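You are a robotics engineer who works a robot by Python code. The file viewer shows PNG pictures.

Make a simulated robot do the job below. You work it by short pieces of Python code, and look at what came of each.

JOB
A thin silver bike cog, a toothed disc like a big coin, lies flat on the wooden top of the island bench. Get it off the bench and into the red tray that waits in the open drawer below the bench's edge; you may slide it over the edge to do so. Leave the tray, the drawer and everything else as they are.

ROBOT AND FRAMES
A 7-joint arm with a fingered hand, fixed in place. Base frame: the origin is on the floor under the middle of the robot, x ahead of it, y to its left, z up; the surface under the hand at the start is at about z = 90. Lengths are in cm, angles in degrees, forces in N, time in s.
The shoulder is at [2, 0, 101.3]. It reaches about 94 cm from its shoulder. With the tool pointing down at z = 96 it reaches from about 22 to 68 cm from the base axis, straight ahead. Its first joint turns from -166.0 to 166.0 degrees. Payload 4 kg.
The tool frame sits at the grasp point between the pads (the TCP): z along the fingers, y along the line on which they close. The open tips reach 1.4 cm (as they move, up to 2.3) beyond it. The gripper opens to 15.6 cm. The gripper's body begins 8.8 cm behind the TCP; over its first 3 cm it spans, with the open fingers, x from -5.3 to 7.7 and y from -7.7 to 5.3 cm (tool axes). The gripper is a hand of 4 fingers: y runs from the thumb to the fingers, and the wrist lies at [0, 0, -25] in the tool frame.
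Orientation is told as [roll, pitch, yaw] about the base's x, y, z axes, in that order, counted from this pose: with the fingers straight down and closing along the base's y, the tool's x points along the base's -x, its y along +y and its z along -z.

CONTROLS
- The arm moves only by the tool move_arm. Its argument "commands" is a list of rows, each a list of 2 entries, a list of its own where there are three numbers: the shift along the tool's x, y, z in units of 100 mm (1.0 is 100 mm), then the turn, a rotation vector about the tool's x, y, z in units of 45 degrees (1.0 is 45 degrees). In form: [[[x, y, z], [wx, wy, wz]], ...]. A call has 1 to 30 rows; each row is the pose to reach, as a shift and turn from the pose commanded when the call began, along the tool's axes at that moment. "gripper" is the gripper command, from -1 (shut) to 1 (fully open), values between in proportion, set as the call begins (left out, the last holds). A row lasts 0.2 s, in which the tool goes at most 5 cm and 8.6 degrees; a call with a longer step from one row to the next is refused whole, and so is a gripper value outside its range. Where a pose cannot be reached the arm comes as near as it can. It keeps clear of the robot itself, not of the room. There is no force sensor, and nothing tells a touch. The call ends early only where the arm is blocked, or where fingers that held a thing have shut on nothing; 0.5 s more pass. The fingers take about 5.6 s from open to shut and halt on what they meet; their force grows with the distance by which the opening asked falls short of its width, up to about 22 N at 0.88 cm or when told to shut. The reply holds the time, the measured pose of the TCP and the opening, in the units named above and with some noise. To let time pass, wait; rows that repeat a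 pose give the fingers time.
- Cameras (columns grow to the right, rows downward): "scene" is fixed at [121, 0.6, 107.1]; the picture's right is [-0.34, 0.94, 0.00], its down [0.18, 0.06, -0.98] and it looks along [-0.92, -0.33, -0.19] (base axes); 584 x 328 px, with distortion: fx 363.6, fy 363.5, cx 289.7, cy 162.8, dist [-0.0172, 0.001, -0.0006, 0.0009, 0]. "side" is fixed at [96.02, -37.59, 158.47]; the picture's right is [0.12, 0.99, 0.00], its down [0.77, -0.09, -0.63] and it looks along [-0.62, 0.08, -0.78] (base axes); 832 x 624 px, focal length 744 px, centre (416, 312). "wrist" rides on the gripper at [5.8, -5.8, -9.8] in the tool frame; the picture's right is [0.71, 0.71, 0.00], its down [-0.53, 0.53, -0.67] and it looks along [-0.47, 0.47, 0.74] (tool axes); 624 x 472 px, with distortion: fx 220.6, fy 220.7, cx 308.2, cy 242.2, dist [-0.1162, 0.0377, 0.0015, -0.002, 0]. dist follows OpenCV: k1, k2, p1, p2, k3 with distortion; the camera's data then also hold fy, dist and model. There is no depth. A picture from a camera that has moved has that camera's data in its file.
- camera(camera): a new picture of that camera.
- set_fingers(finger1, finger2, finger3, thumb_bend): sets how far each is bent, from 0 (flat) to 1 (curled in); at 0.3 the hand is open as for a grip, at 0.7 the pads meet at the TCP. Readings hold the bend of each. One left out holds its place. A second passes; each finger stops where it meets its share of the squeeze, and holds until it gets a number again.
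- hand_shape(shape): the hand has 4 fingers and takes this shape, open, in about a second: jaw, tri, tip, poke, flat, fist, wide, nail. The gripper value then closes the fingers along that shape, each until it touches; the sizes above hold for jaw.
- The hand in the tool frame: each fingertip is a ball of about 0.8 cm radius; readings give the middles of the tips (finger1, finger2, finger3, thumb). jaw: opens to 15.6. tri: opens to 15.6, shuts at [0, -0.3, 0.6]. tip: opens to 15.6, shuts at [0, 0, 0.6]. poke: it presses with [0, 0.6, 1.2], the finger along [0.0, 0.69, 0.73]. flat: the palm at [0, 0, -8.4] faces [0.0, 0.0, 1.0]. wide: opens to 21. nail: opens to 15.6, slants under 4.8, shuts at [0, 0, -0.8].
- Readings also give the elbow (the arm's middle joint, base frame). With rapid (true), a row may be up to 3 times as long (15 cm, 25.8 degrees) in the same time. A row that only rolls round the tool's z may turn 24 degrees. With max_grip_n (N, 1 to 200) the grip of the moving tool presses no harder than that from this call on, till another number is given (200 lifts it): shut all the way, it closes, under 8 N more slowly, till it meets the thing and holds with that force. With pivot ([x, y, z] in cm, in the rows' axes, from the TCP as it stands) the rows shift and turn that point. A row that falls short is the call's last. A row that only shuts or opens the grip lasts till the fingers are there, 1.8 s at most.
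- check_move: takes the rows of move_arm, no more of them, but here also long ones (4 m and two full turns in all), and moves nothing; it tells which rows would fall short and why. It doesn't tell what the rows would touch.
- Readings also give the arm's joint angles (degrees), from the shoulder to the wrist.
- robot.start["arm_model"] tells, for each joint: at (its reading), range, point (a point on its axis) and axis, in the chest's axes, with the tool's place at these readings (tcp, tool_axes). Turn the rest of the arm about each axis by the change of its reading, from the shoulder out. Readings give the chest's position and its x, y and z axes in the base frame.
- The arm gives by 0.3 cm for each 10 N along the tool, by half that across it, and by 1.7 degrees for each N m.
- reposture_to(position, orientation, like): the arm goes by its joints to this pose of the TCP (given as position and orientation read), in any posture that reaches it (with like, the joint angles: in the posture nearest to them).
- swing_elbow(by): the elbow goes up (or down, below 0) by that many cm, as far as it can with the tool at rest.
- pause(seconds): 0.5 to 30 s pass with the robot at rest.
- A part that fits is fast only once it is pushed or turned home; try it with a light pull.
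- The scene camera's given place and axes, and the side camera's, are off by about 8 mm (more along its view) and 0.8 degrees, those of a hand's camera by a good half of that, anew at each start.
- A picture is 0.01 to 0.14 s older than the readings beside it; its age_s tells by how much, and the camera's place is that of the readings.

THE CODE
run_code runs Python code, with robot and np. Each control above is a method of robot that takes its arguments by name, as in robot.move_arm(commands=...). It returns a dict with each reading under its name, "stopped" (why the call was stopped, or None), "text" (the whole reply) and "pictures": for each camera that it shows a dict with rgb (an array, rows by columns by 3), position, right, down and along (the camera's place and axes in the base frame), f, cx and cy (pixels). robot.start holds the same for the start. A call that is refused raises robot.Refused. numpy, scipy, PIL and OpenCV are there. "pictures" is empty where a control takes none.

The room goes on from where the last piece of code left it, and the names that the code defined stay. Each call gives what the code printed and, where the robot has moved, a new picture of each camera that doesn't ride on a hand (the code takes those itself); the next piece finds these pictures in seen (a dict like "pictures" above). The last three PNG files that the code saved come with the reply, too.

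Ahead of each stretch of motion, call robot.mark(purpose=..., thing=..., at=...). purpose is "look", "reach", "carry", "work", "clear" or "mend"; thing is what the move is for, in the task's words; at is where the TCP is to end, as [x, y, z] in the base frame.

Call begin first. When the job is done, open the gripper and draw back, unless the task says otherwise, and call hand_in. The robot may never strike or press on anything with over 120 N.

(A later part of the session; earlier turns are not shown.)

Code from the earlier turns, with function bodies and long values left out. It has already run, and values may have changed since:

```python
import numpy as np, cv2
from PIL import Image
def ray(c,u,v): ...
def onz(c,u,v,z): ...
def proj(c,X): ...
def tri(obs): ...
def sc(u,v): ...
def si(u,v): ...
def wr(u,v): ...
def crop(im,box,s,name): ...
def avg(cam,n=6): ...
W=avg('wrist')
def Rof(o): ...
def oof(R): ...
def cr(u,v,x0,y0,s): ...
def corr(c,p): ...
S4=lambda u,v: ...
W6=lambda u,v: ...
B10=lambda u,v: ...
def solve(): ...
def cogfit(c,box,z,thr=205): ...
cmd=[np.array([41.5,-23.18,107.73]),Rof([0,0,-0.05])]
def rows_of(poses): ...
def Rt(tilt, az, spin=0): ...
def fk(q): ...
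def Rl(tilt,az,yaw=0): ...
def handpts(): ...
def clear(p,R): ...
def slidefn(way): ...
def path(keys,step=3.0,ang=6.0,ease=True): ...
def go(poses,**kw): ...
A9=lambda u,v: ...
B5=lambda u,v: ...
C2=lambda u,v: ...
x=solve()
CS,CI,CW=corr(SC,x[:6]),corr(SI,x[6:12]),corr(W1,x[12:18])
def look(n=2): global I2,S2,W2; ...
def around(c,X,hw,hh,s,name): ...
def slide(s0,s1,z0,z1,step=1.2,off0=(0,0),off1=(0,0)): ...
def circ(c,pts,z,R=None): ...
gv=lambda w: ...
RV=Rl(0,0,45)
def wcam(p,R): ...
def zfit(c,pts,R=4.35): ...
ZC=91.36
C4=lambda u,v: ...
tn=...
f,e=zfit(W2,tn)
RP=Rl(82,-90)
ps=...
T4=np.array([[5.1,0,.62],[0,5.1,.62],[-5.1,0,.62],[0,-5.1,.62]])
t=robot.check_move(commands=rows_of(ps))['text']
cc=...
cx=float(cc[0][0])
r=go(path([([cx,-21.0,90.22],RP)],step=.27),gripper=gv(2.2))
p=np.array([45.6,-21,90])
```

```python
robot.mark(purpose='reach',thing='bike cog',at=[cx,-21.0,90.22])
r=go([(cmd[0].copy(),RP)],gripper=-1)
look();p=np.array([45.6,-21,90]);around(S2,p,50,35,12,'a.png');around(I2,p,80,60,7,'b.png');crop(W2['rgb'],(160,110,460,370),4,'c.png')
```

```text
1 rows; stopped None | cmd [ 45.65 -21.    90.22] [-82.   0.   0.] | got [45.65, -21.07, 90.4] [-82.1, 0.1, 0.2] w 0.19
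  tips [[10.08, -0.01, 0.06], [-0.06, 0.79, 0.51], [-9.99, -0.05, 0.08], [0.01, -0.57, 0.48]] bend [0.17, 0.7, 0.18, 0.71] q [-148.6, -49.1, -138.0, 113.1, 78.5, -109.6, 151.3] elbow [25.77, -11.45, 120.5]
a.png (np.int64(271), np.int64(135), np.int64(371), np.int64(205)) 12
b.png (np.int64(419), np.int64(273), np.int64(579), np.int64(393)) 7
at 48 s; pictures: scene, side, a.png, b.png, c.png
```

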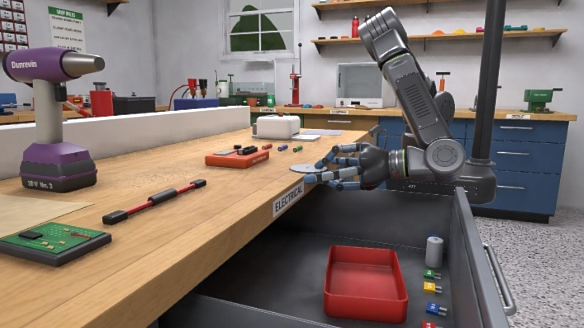

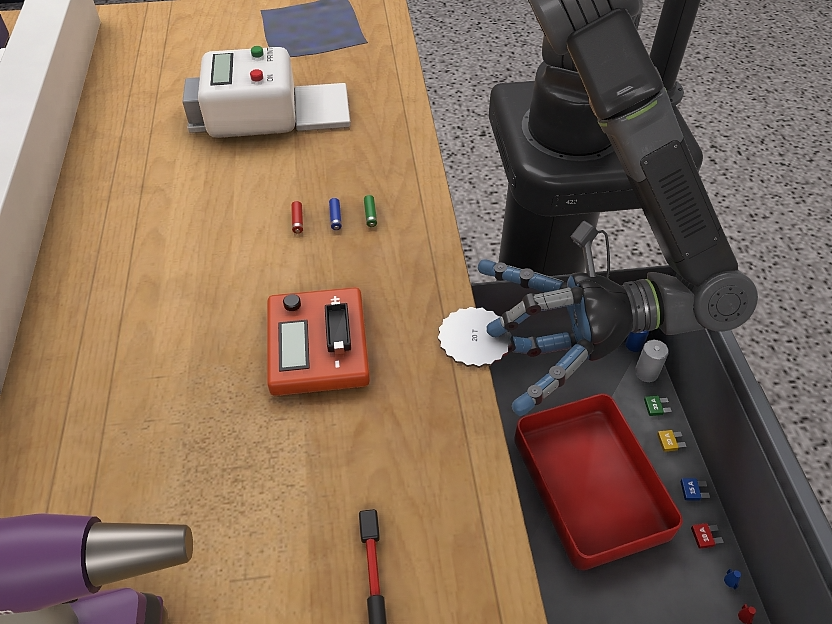

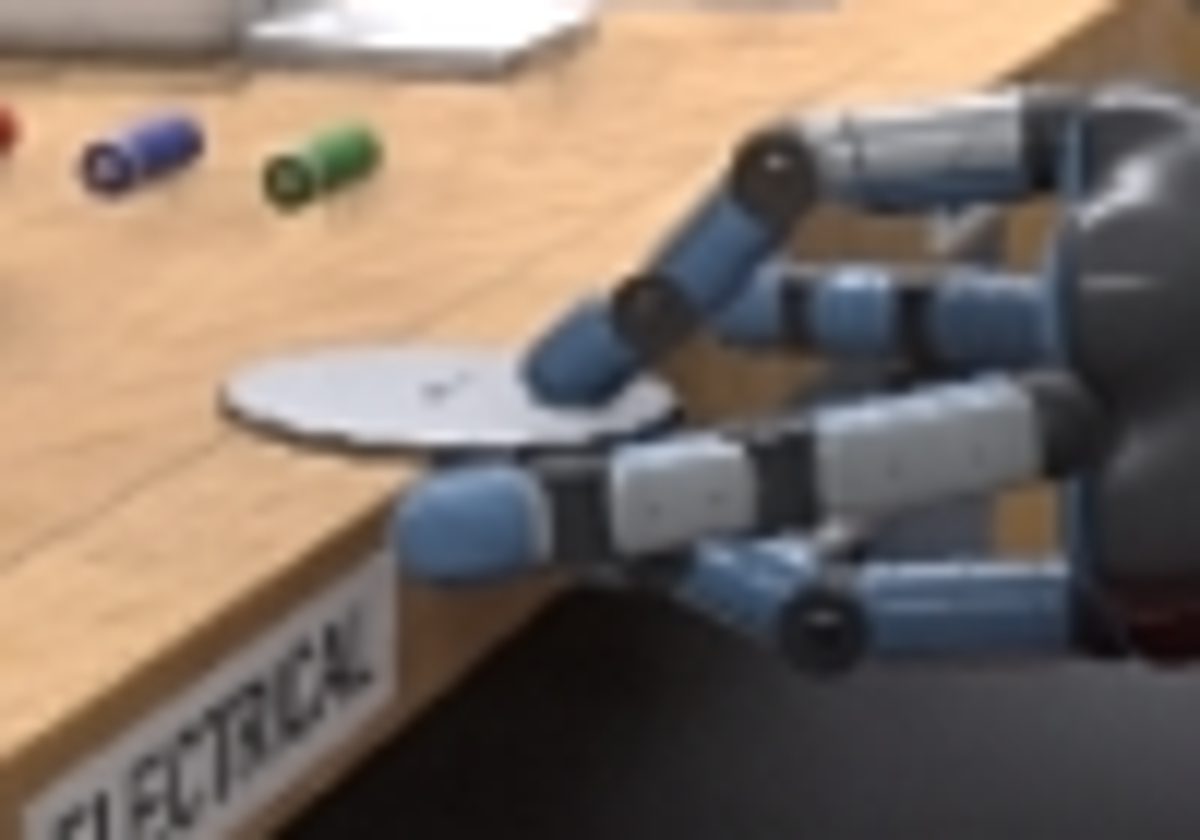

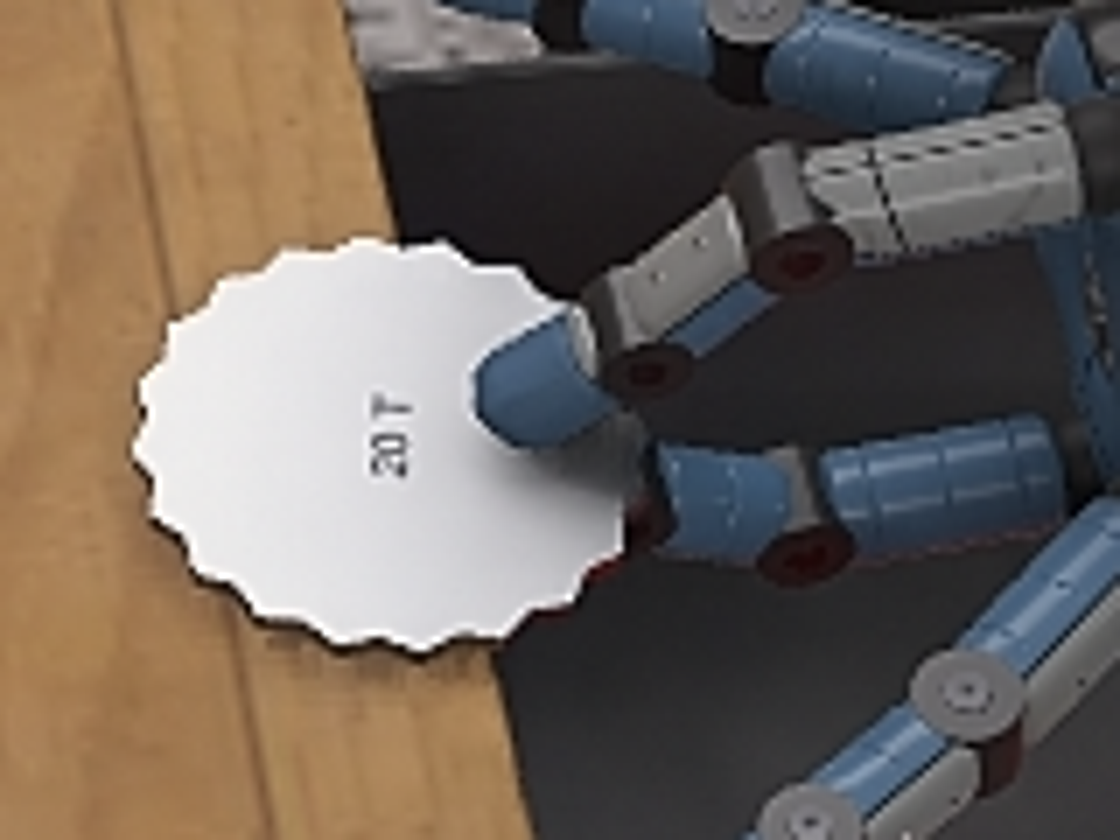

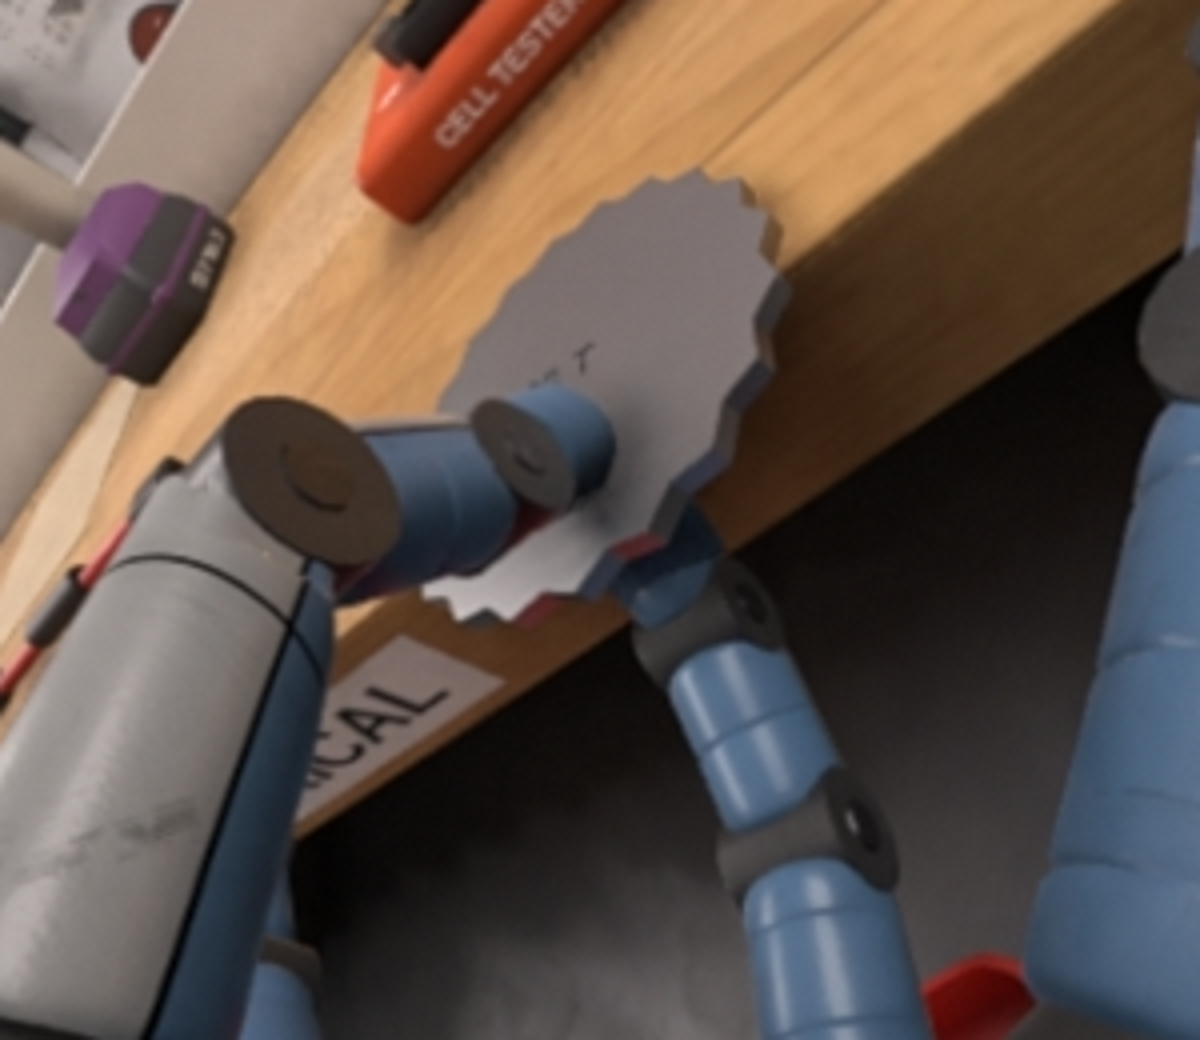

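```python
robot.mark(purpose='carry',thing='bike cog',at=[cx,-21.0,92.8])
r=go(path([([cx,-21.0,92.8],RP)],step=.8))
look();p=np.array([45.6,-21,92]);around(S2,p,50,35,12,'a.png');around(I2,p,80,60,7,'b.png');crop(W2['rgb'],(160,110,460,370),4,'c.png')
CW0=corr(W,x[12:18]);TC=[]
for n,a,b,c in [('A',(122,478),(385,118),(993,739)),('B',(472,381),(678,312),(1186,752)),('C',(762,897),(395,630),(1219,903)),('D',(370,1028),(135,500),(977,885))]:
    TC.append(tri([(CI,*S4(*a)),(CW0,*W6(*b)),(CS,*sc(*c)[1:])])[0]);print(n,TC[-1])
print(np.mean(TC,0))
print('floor corner B',tri([(CI,*S4(447,450)),(CW0,*W6(640,290)),(CS,*sc(1175,797)[1:])]))
print('outer bottom C,D',tri([(CI,*S4(722,958)),(CS,*sc(1210,968)[1:])]),tri([(CI,*S4(360,1078)),(CS,*sc(980,947)[1:])]))
print('rim sides',[onz(CI,*S4(*t),73.8).round(1) for t in [(290,420),(620,620),(560,975),(228,745)]])
```

```text
6 rows; stopped None | cmd [ 45.65 -21.    92.8 ] [-82.   0.   0.] | got [45.66, -20.96, 92.81] [-82.0, 0.2, 0.2] w 0.18
  tips [[9.07, -0.04, 0.5], [-0.06, 0.79, 0.51], [-9.01, 0.0, 0.5], [0.01, -0.57, 0.48]] bend [0.27, 0.71, 0.26, 0.71] q [-147.8, -45.4, -136.7, 113.9, 80.1, -108.8, 148.8] elbow [24.6, -11.02, 122.31]
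a.png (np.int64(271), np.int64(126), np.int64(371), np.int64(196)) 12
b.png (np.int64(420), np.int64(263), np.int64(580), np.int64(383)) 7
A [ 48.17 -17.47  73.85]
B [45.77 -4.53 73.77]
C [64.56 -1.11 73.84]
D [ 66.96 -13.81  73.62]
[56.365 -9.23  73.77 ]
floor corner B (array([46.8 , -4.96, 70.88]), [0.23, 0.15, 0.22])
outer bottom C,D (array([64.72, -1.28, 69.86]), [0.14, 0.14]) (array([ 67.  , -13.5 ,  69.74]), [0.04, 0.04])
rim sides [array([ 46.5, -11.1,  73.8]), array([55.1, -2.5, 73.8]), array([66.1, -7.9, 73.8]), array([ 57.7, -15.9,  73.8])]
at 50 s; pictures: scene, side, a.png, b.png, c.png
```

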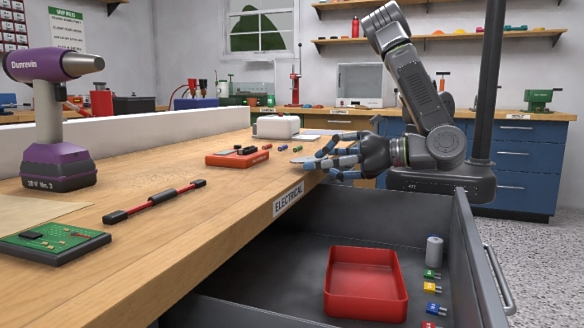

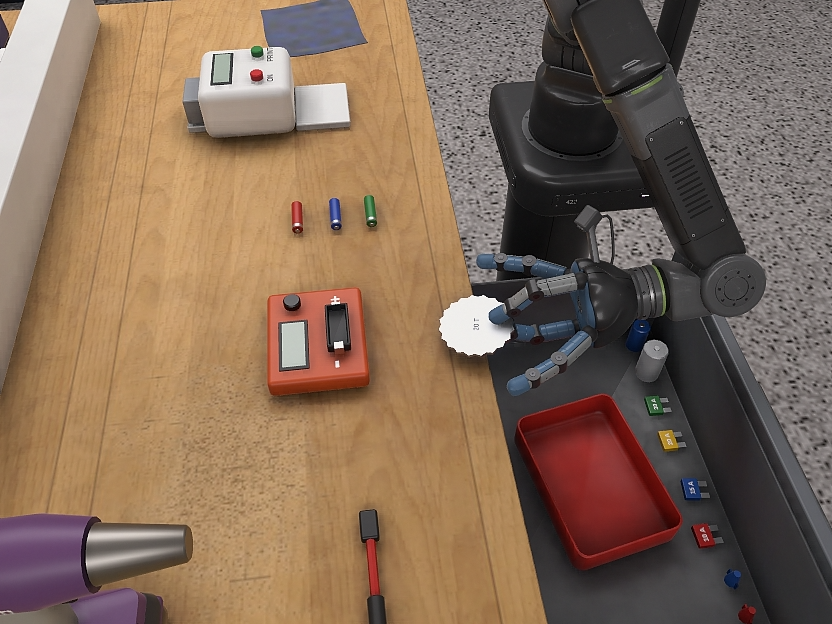

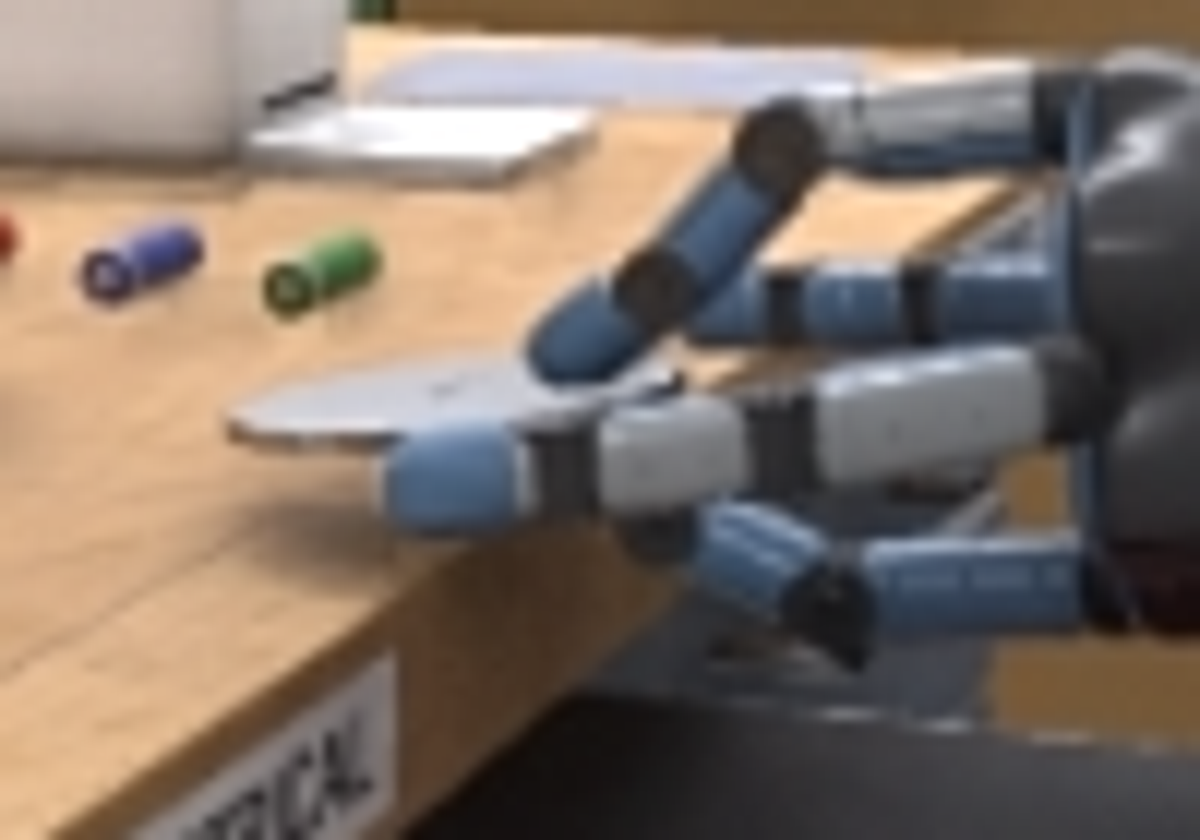

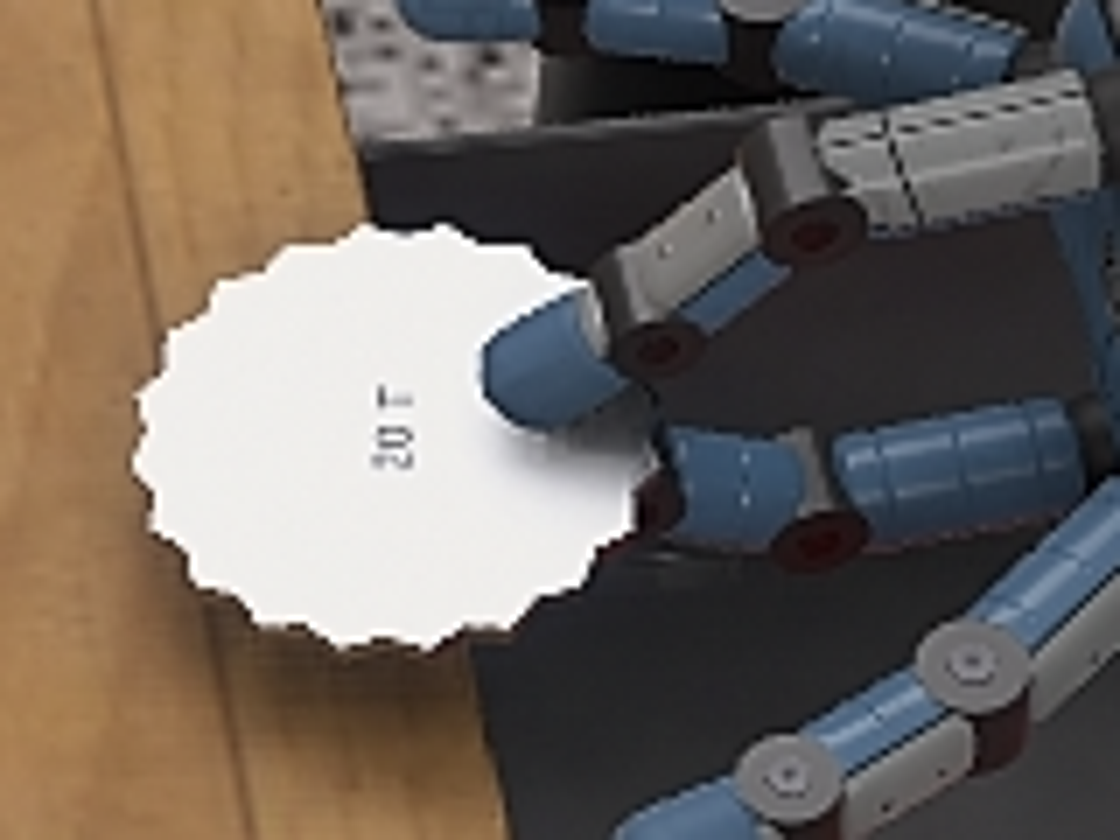

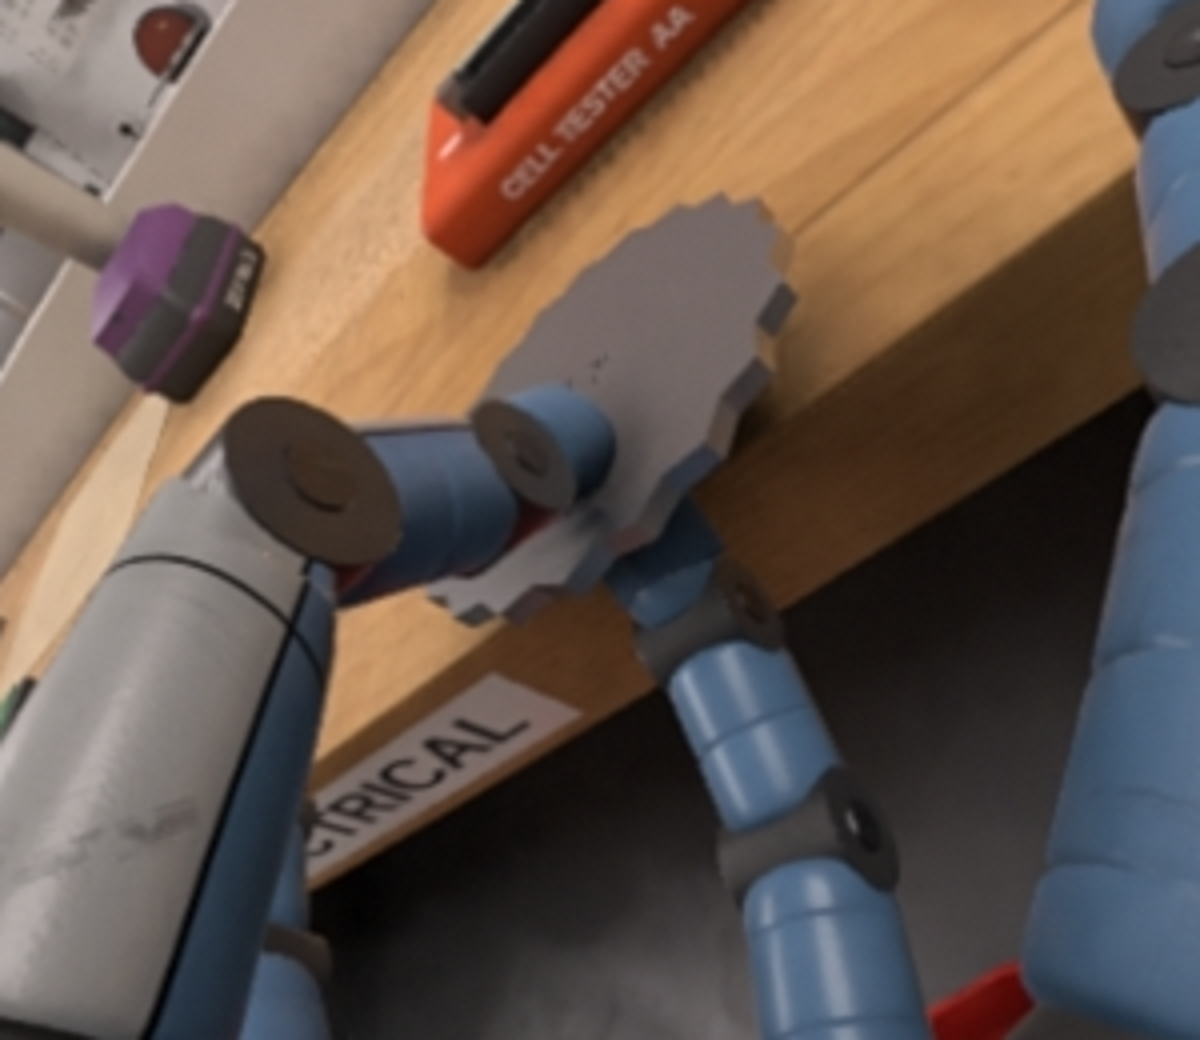

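```python
import time
a=W2['rgb'];time.sleep(1.0);b=robot.camera(camera='wrist')['pictures']['wrist']['rgb']
Image.fromarray(np.hstack([a,b])).save('a.png')
TCc=np.array([56.35,-9.3]);ta=np.radians(10.8);tu=np.array([np.cos(ta),np.sin(ta)]);tv=np.array([-tu[1],tu[0]])
def hp2(side=9.0,low=.8):
    L=[];N=[]
    def chain(d,ch,n):
        for a,b in zip(ch,ch[1:]):
            for t in np.linspace(0,1,6):
                q=np.array(a)*(1-t)+np.array(b)*t;L.append([d[0]*q[0],d[1]*q[0],q[1],q[2]]);N.append(n)
    for d in([1,0],[-1,0]):
        chain(d,[(8.8,.6,.95),(8.4,-1.7,1.1),(7.2,-5,1.25),(4.2,-9.5,1.2)] if side<10 else [(11.4,-1.1,.95),(10.3,-3.1,1.1),(8.2,-5.8,1.25),(4.2,-9.5,1.2)],'side')
    for d in([0,1],[0,-1]):
        chain(d,[(low,.6,1.0),(low+1.5,-1.3,1.1),(4.2+.55*(low-.8),-4.2,1.25),(4.2,-9.5,1.2)],'pinch')
    L.append([6.5,-6.5,-11,3]);N.append('cam')
    for z,rr in[(-11,5.6),(-14,5),(-18,4),(-22,5.5),(-25,6.5)]:L.append([0,0,z,rr]);N.append('body')
    for a in np.arange(0,6.28,.3):L.append([4.35*np.cos(a),.1,2.85+4.35*np.sin(a),.14]);N.append('cog')
    return np.array(L),np.array(N)
def bx(X,lo,hi): return np.linalg.norm(np.maximum(0,np.maximum(np.array(lo)-X,X-np.array(hi))),axis=1)
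def clear2(p,R,cog=True,**k):
    H,N=hp2(**k)
    if not cog:H,N=H[N!='cog'],N[N!='cog']
    X=p+H[:,:3]@R.T
    u=(X[:,:2]-TCc)@tu;v=(X[:,:2]-TCc)@tv;Y=np.c_[u,v,X[:,2]]
    D={'bench':bx(X,[-30,-76,86],[120,-23,90.05]),'dside':bx(X,[29.5,-30,68],[32,8,84.5]),'dfront':bx(X,[29,5.5,68],[95,8.5,85.2]),'bat':bx(X,[34,1.6,69],[42.2,5.3,76]),
       'wall':np.min([bx(Y,[-10,-6.9,69],[10,-6.5,73.85]),bx(Y,[-10,6.5,69],[10,6.9,73.85]),bx(Y,[-10.1,-7,69],[-9.7,7,73.85]),bx(Y,[9.7,-7,69],[10.1,7,73.85])],0),'floor':X[:,2]-70.05}
    return {k:(round(float((d-H[:,3]).min()),1),str(N[(d-H[:,3]).argmin()])) for k,d in D.items()}
for az in(10,0,-10,-20):
  for tl in(50,55):
    R=Rt(tl,az);e=np.array([np.cos(np.radians(az)),np.sin(np.radians(az))]);cfin=TCc+2.0*tu
    far=np.r_[cfin+4.35*e,70.17];p=far-R@[0,.1,7.2]
    print(az,tl,p.round(1),clear2(p,R),clear2(p,R,side=11.4,low=2.8)['wall'],robot.check_move(commands=rows_of([([48,-14,94],Rt(70,-75)),([53,-10,92],Rt(tl,-35)),(p+[0,0,10],R),(p,R)]))['text'].split('\n')[0][:150])
```

```text
10 50 [57.2 -9.1 74.9] {'bench': (3.7, 'cam'), 'dside': (2.6, 'body'), 'dfront': (4.9, 'side'), 'bat': (9.5, 'body'), 'wall': (1.0, 'side'), 'floor': (-0.0, 'cog')} (1.7, 'pinch') every row is in reach
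10 55 [56.8 -9.2 74.4] {'bench': (3.5, 'cam'), 'dside': (-0.2, 'body'), 'dfront': (5.0, 'side'), 'bat': (8.8, 'body'), 'wall': (0.8, 'side'), 'floor': (-0.0, 'cog')} (0.6, 'pinch') every row is in reach
0 50 [57.2 -8.9 74.9] {'bench': (4.6, 'cam'), 'dside': (2.3, 'body'), 'dfront': (4.7, 'side'), 'bat': (8.2, 'body'), 'wall': (0.8, 'side'), 'floor': (-0.0, 'cog')} (1.9, 'pinch') every row is in reach
0 55 [56.8 -8.9 74.4] {'bench': (4.6, 'cam'), 'dside': (-0.4, 'body'), 'dfront': (4.7, 'side'), 'bat': (7.2, 'body'), 'wall': (0.4, 'side'), 'floor': (-0.0, 'cog')} (0.7, 'pinch') every row is in reach
-10 50 [57.2 -8.7 74.9] {'bench': (5.6, 'cam'), 'dside': (2.6, 'body'), 'dfront': (4.6, 'side'), 'bat': (7.0, 'body'), 'wall': (0.3, 'side'), 'floor': (-0.0, 'cog')} (1.8, 'cog') every row is in reach
-10 55 [56.8 -8.7 74.4] {'bench': (5.8, 'cam'), 'dside': (-0.2, 'body'), 'dfront': (4.6, 'side'), 'bat': (5.8, 'body'), 'wall': (-0.1, 'side'), 'floor': (-0.0, 'cog')} (1.1, 'pinch') every row is in reach
-20 50 [57.3 -8.5 74.9] {'bench': (6.8, 'cam'), 'dside': (3.2, 'body'), 'dfront': (2.9, 'body'), 'bat': (6.2, 'body'), 'wall': (-0.2, 'side'), 'floor': (-0.0, 'cog')} (1.0, 'pinch') every row is in reach
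-20 55 [56.9 -8.4 74.4] {'bench': (7.3, 'cam'), 'dside': (0.6, 'body'), 'dfront': (1.3, 'body'), 'bat': (4.7, 'body'), 'wall': (-0.7, 'side'), 'floor': (-0.0, 'cog')} (0.4, 'pinch') every row is in reach
at 50 s; pictures: scene, side, a.png
```

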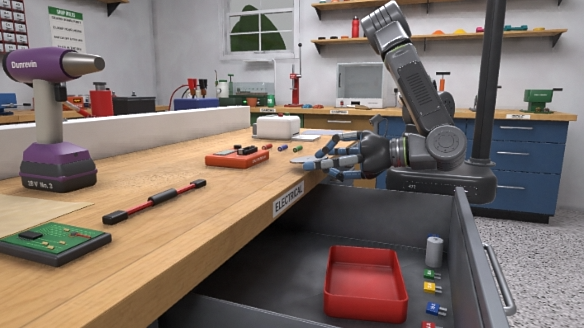

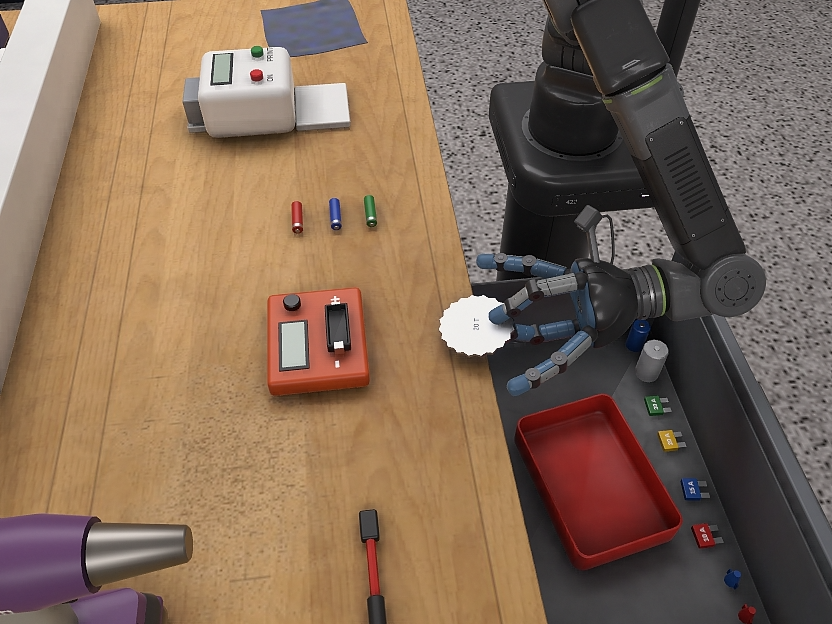

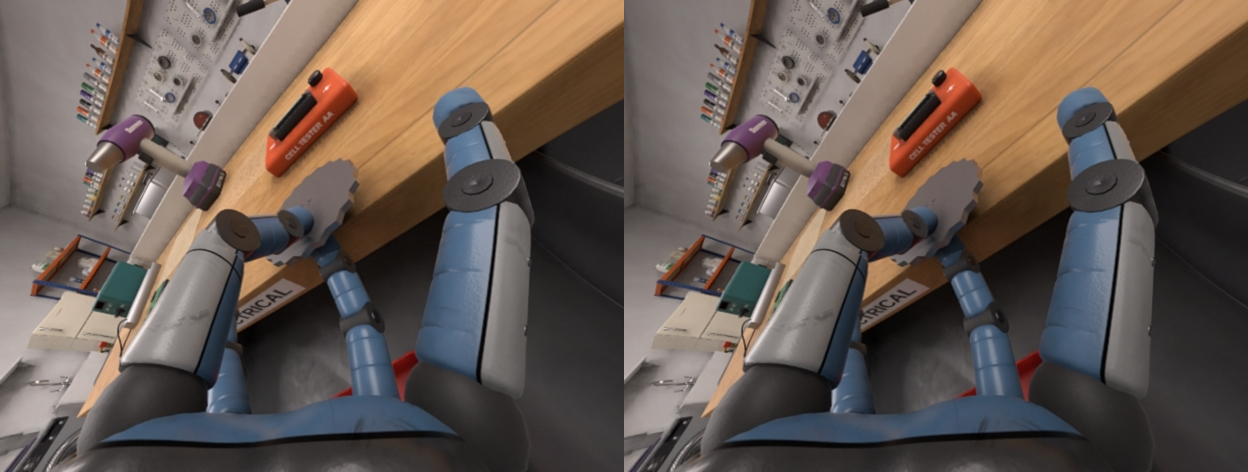

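```python
az,tl=3,47;RF=Rt(tl,az);e=np.array([np.cos(np.radians(az)),np.sin(np.radians(az))])
far=np.r_[TCc+2.0*tu+4.35*e,70.17];PF=far-RF@[0,.1,7.2];print(PF,clear2(PF,RF))
ps=path([([47.5,-15.5,94],Rt(72,-80)),([51,-11.5,93],Rt(60,-55)),([54.5,-9.6,89.5],Rt(51,-25)),(PF+[-.3,0,8.5],RF)],step=2.0,ang=6.5)
for p,R in ps:
    d=clear2(p,R);k=min(d,key=lambda k:d[k][0]);print(k,d[k],end='; ')
t=robot.check_move(commands=rows_of(ps))['text'];print(len(ps),t[:200]);assert t.startswith('every')
assert min(v[0] for p,R in ps for v in clear2(p,R).values())>0.8
robot.mark(purpose='carry',thing='bike cog',at=list(map(float,PF)))
r=go(ps)
look();p=np.array(r['position']);around(S2,p,110,90,5,'a.png');around(I2,p,150,150,3,'b.png');crop(W2['rgb'],(0,0,624,472),2,'c.png')
```

```text
[57.46818922 -8.96959454 75.15352356] {'bench': (4.4, 'cam'), 'dside': (4.1, 'body'), 'dfront': (4.7, 'side'), 'bat': (9.1, 'body'), 'wall': (1.0, 'side'), 'floor': (-0.0, 'cog')}
bench (1.6, 'cog'); bench (1.7, 'cog'); bench (1.7, 'cog'); bench (1.6, 'cog'); bench (2.3, 'cog'); bench (3.1, 'cog'); bench (4.1, 'cog'); bench (5.0, 'cog'); bench (5.5, 'side'); bench (5.1, 'side'); bench (4.8, 'side'); bench (4.5, 'side'); bench (4.3, 'side'); bench (4.2, 'side'); bench (4.1, 'side'); bench (4.1, 'side'); bench (4.3, 'side'); bench (4.5, 'side'); bench (4.6, 'side'); 19 every row is in reach
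fingertips at the last pose, as now bent (base frame): [[58.0, -17.9, 83.3], [57.0, -9.0, 82.7], [57.1, 0.0, 83.3], [58.0, -8.9, 83.8]]
19 rows; stopped None | cmd [57.17 -8.97 83.65] [-47.   0.  93.] | got [57.21, -8.86, 83.65] [-47.1, 0.0, 93.0] w 0.18
  tips [[9.07, -0.04, 0.5], [-0.06, 0.79, 0.51], [-9.01, 0.0, 0.5], [0.01, -0.57, 0.48]] bend [0.27, 0.71, 0.27, 0.71] q [-108.3, -44.2, -115.9, 125.9, 45.2, -20.1, 96.1] elbow [12.84, -21.77, 123.48]
a.png (np.int64(257), np.int64(132), np.int64(477), np.int64(312)) 5
b.png (np.int64(468), np.int64(287), np.int64(768), np.int64(587)) 3
at 54 s; pictures: scene, side, a.png, b.png, c.png
```

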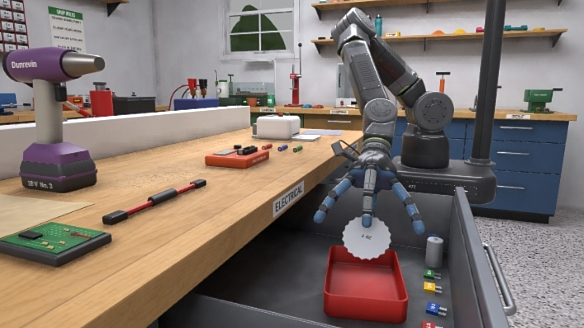

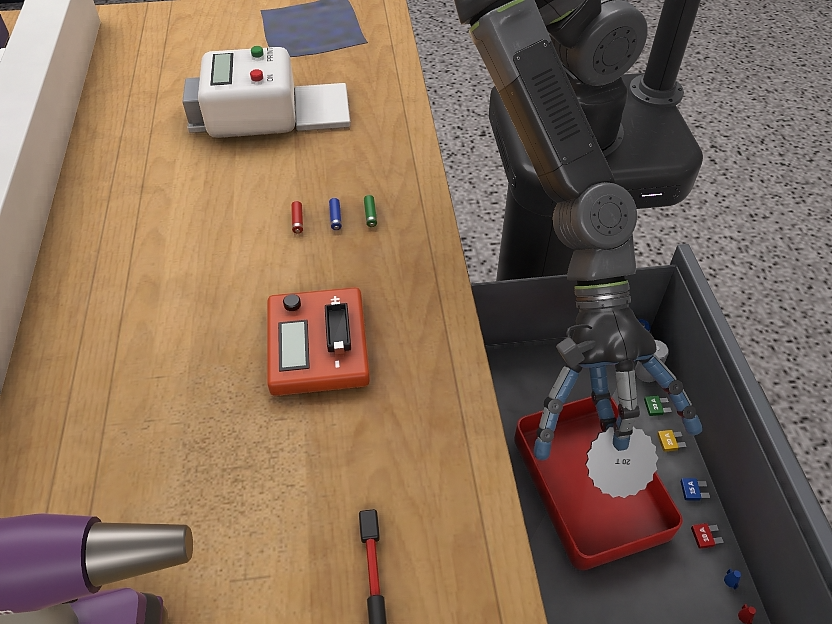

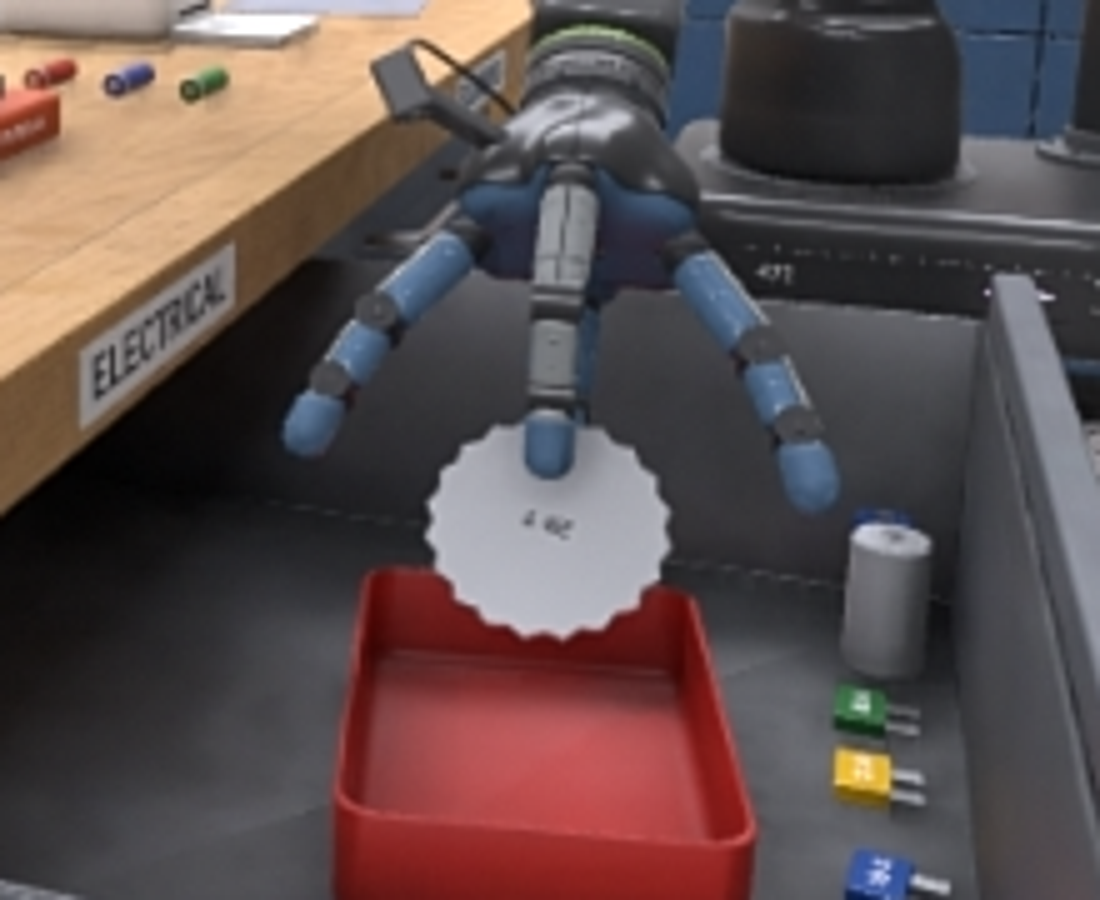

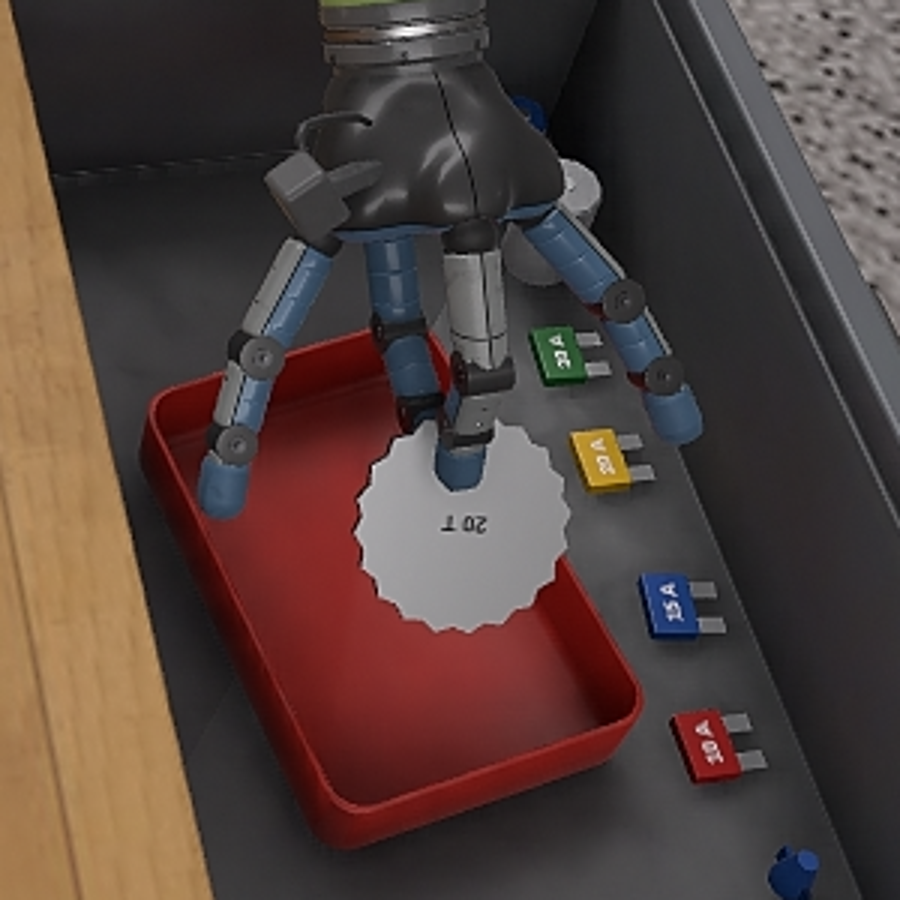

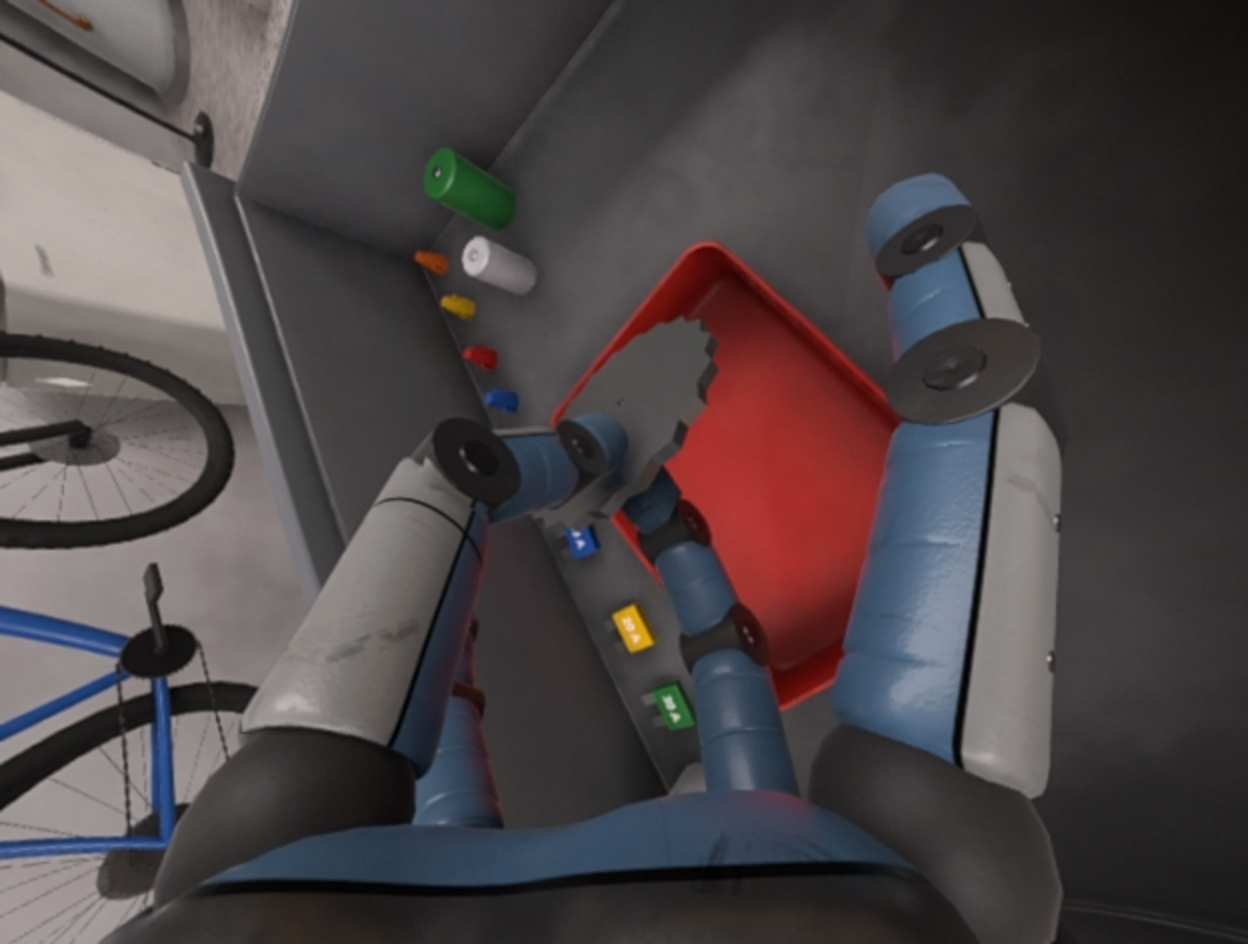

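```python
rim=tri([(S2,*cr(545,638,257,132,5)),(I2,*cr(467,632,468,287,3))]);print('rim',rim,'model',(cmd[0]+RF@[0,0,7.2]).round(2))
print('T',tri([(S2,*cr(531,520,257,132,5)),(I2,*cr(449,524,468,287,3)),(W2,*C2(621,401))]))
print('D',tri([(W2,*C2(706,245)),(CI,*S4(370,1028)),(CS,*sc(977,885)[1:])]))
print('yf',tri([(W2,*C2(632,629)),(CI,*S4(714,557)),(CS,*sc(1288,857)[1:])]))
print('floor B',tri([(W2,*C2(780,668)),(CI,*S4(447,450)),(CS,*sc(1175,797)[1:])]))
print('floor line',[onz(S2,*cr(525,663,257,132,5),z).round(1) for z in(70,70.4,70.8)],[onz(CI,*S4(290,500),z).round(1) for z in(70,70.4,70.8)])
print('drawer side top',[onz(CI,*si(1150,549)[1:],z).round(1) for z in(82,83,84)],[onz(CS,*sc(1160,568)[1:],z).round(1) for z in(82,83,84)])
assert np.linalg.norm(rim[0]-(cmd[0]+RF@[0,0,7.2]))<0.8
PF2=PF+[0,0,.2]
ps=path([(PF2+[0,0,1.2],RF)],step=1.6)[:-1]+[(PF2+[0,0,z],RF) for z in(.9,.4,0)]
robot.mark(purpose='carry',thing='bike cog',at=list(map(float,PF2)))
r=go(ps)
look();p=np.array(r['position']);around(S2,p+[0,0,3],110,80,5,'a.png');around(I2,p,150,150,3,'b.png');crop(W2['rgb'],(0,0,624,472),2,'c.png')
```

```text
rim (array([62.25, -8.35, 78.65]), [0.3, 0.3]) model [62.43 -8.69 78.74]
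T (array([59.4 , -9.23, 81.83]), [0.06, 0.08, 0.14])
D (array([ 66.73, -13.79,  73.37]), [0.07, 0.05, 0.09])
yf (array([51.31,  2.84, 70.13]), [0.08, 0.11, 0.05])
floor B (array([46.15, -4.96, 70.36]), [0.23, 0.19, 0.22])
floor line [array([ 46.9, -11. ,  70. ]), array([ 47.6, -10.9,  70.4]), array([ 48.4, -10.8,  70.8])] [array([ 47.4, -10.7,  70. ]), array([ 47.6, -10.8,  70.4]), array([ 47.9, -10.9,  70.8])]
drawer side top [array([31. , -6.7, 82. ]), array([31.8, -7.1, 83. ]), array([32.7, -7.5, 84. ])] [array([26.6, -8.5, 82. ]), array([30.3, -8.2, 83. ]), array([34.1, -7.9, 84. ])]
9 rows; stopped None | cmd [57.47 -8.97 75.35] [-47.  -0.  93.] | got [57.57, -8.93, 75.4] [-47.2, 0.0, 93.1] w 0.18
  tips [[9.07, -0.04, 0.5], [-0.06, 0.79, 0.51], [-9.01, 0.0, 0.5], [0.01, -0.57, 0.48]] bend [0.27, 0.71, 0.27, 0.7] q [-111.2, -61.5, -120.9, 123.2, 30.6, -29.4, 97.3] elbow [15.54, -26.4, 115.29]
a.png (np.int64(255), np.int64(170), np.int64(475), np.int64(330)) 5
b.png (np.int64(454), np.int64(322), np.int64(754), np.int64(622)) 3
at 56 s; pictures: scene, side, a.png, b.png, c.png
```

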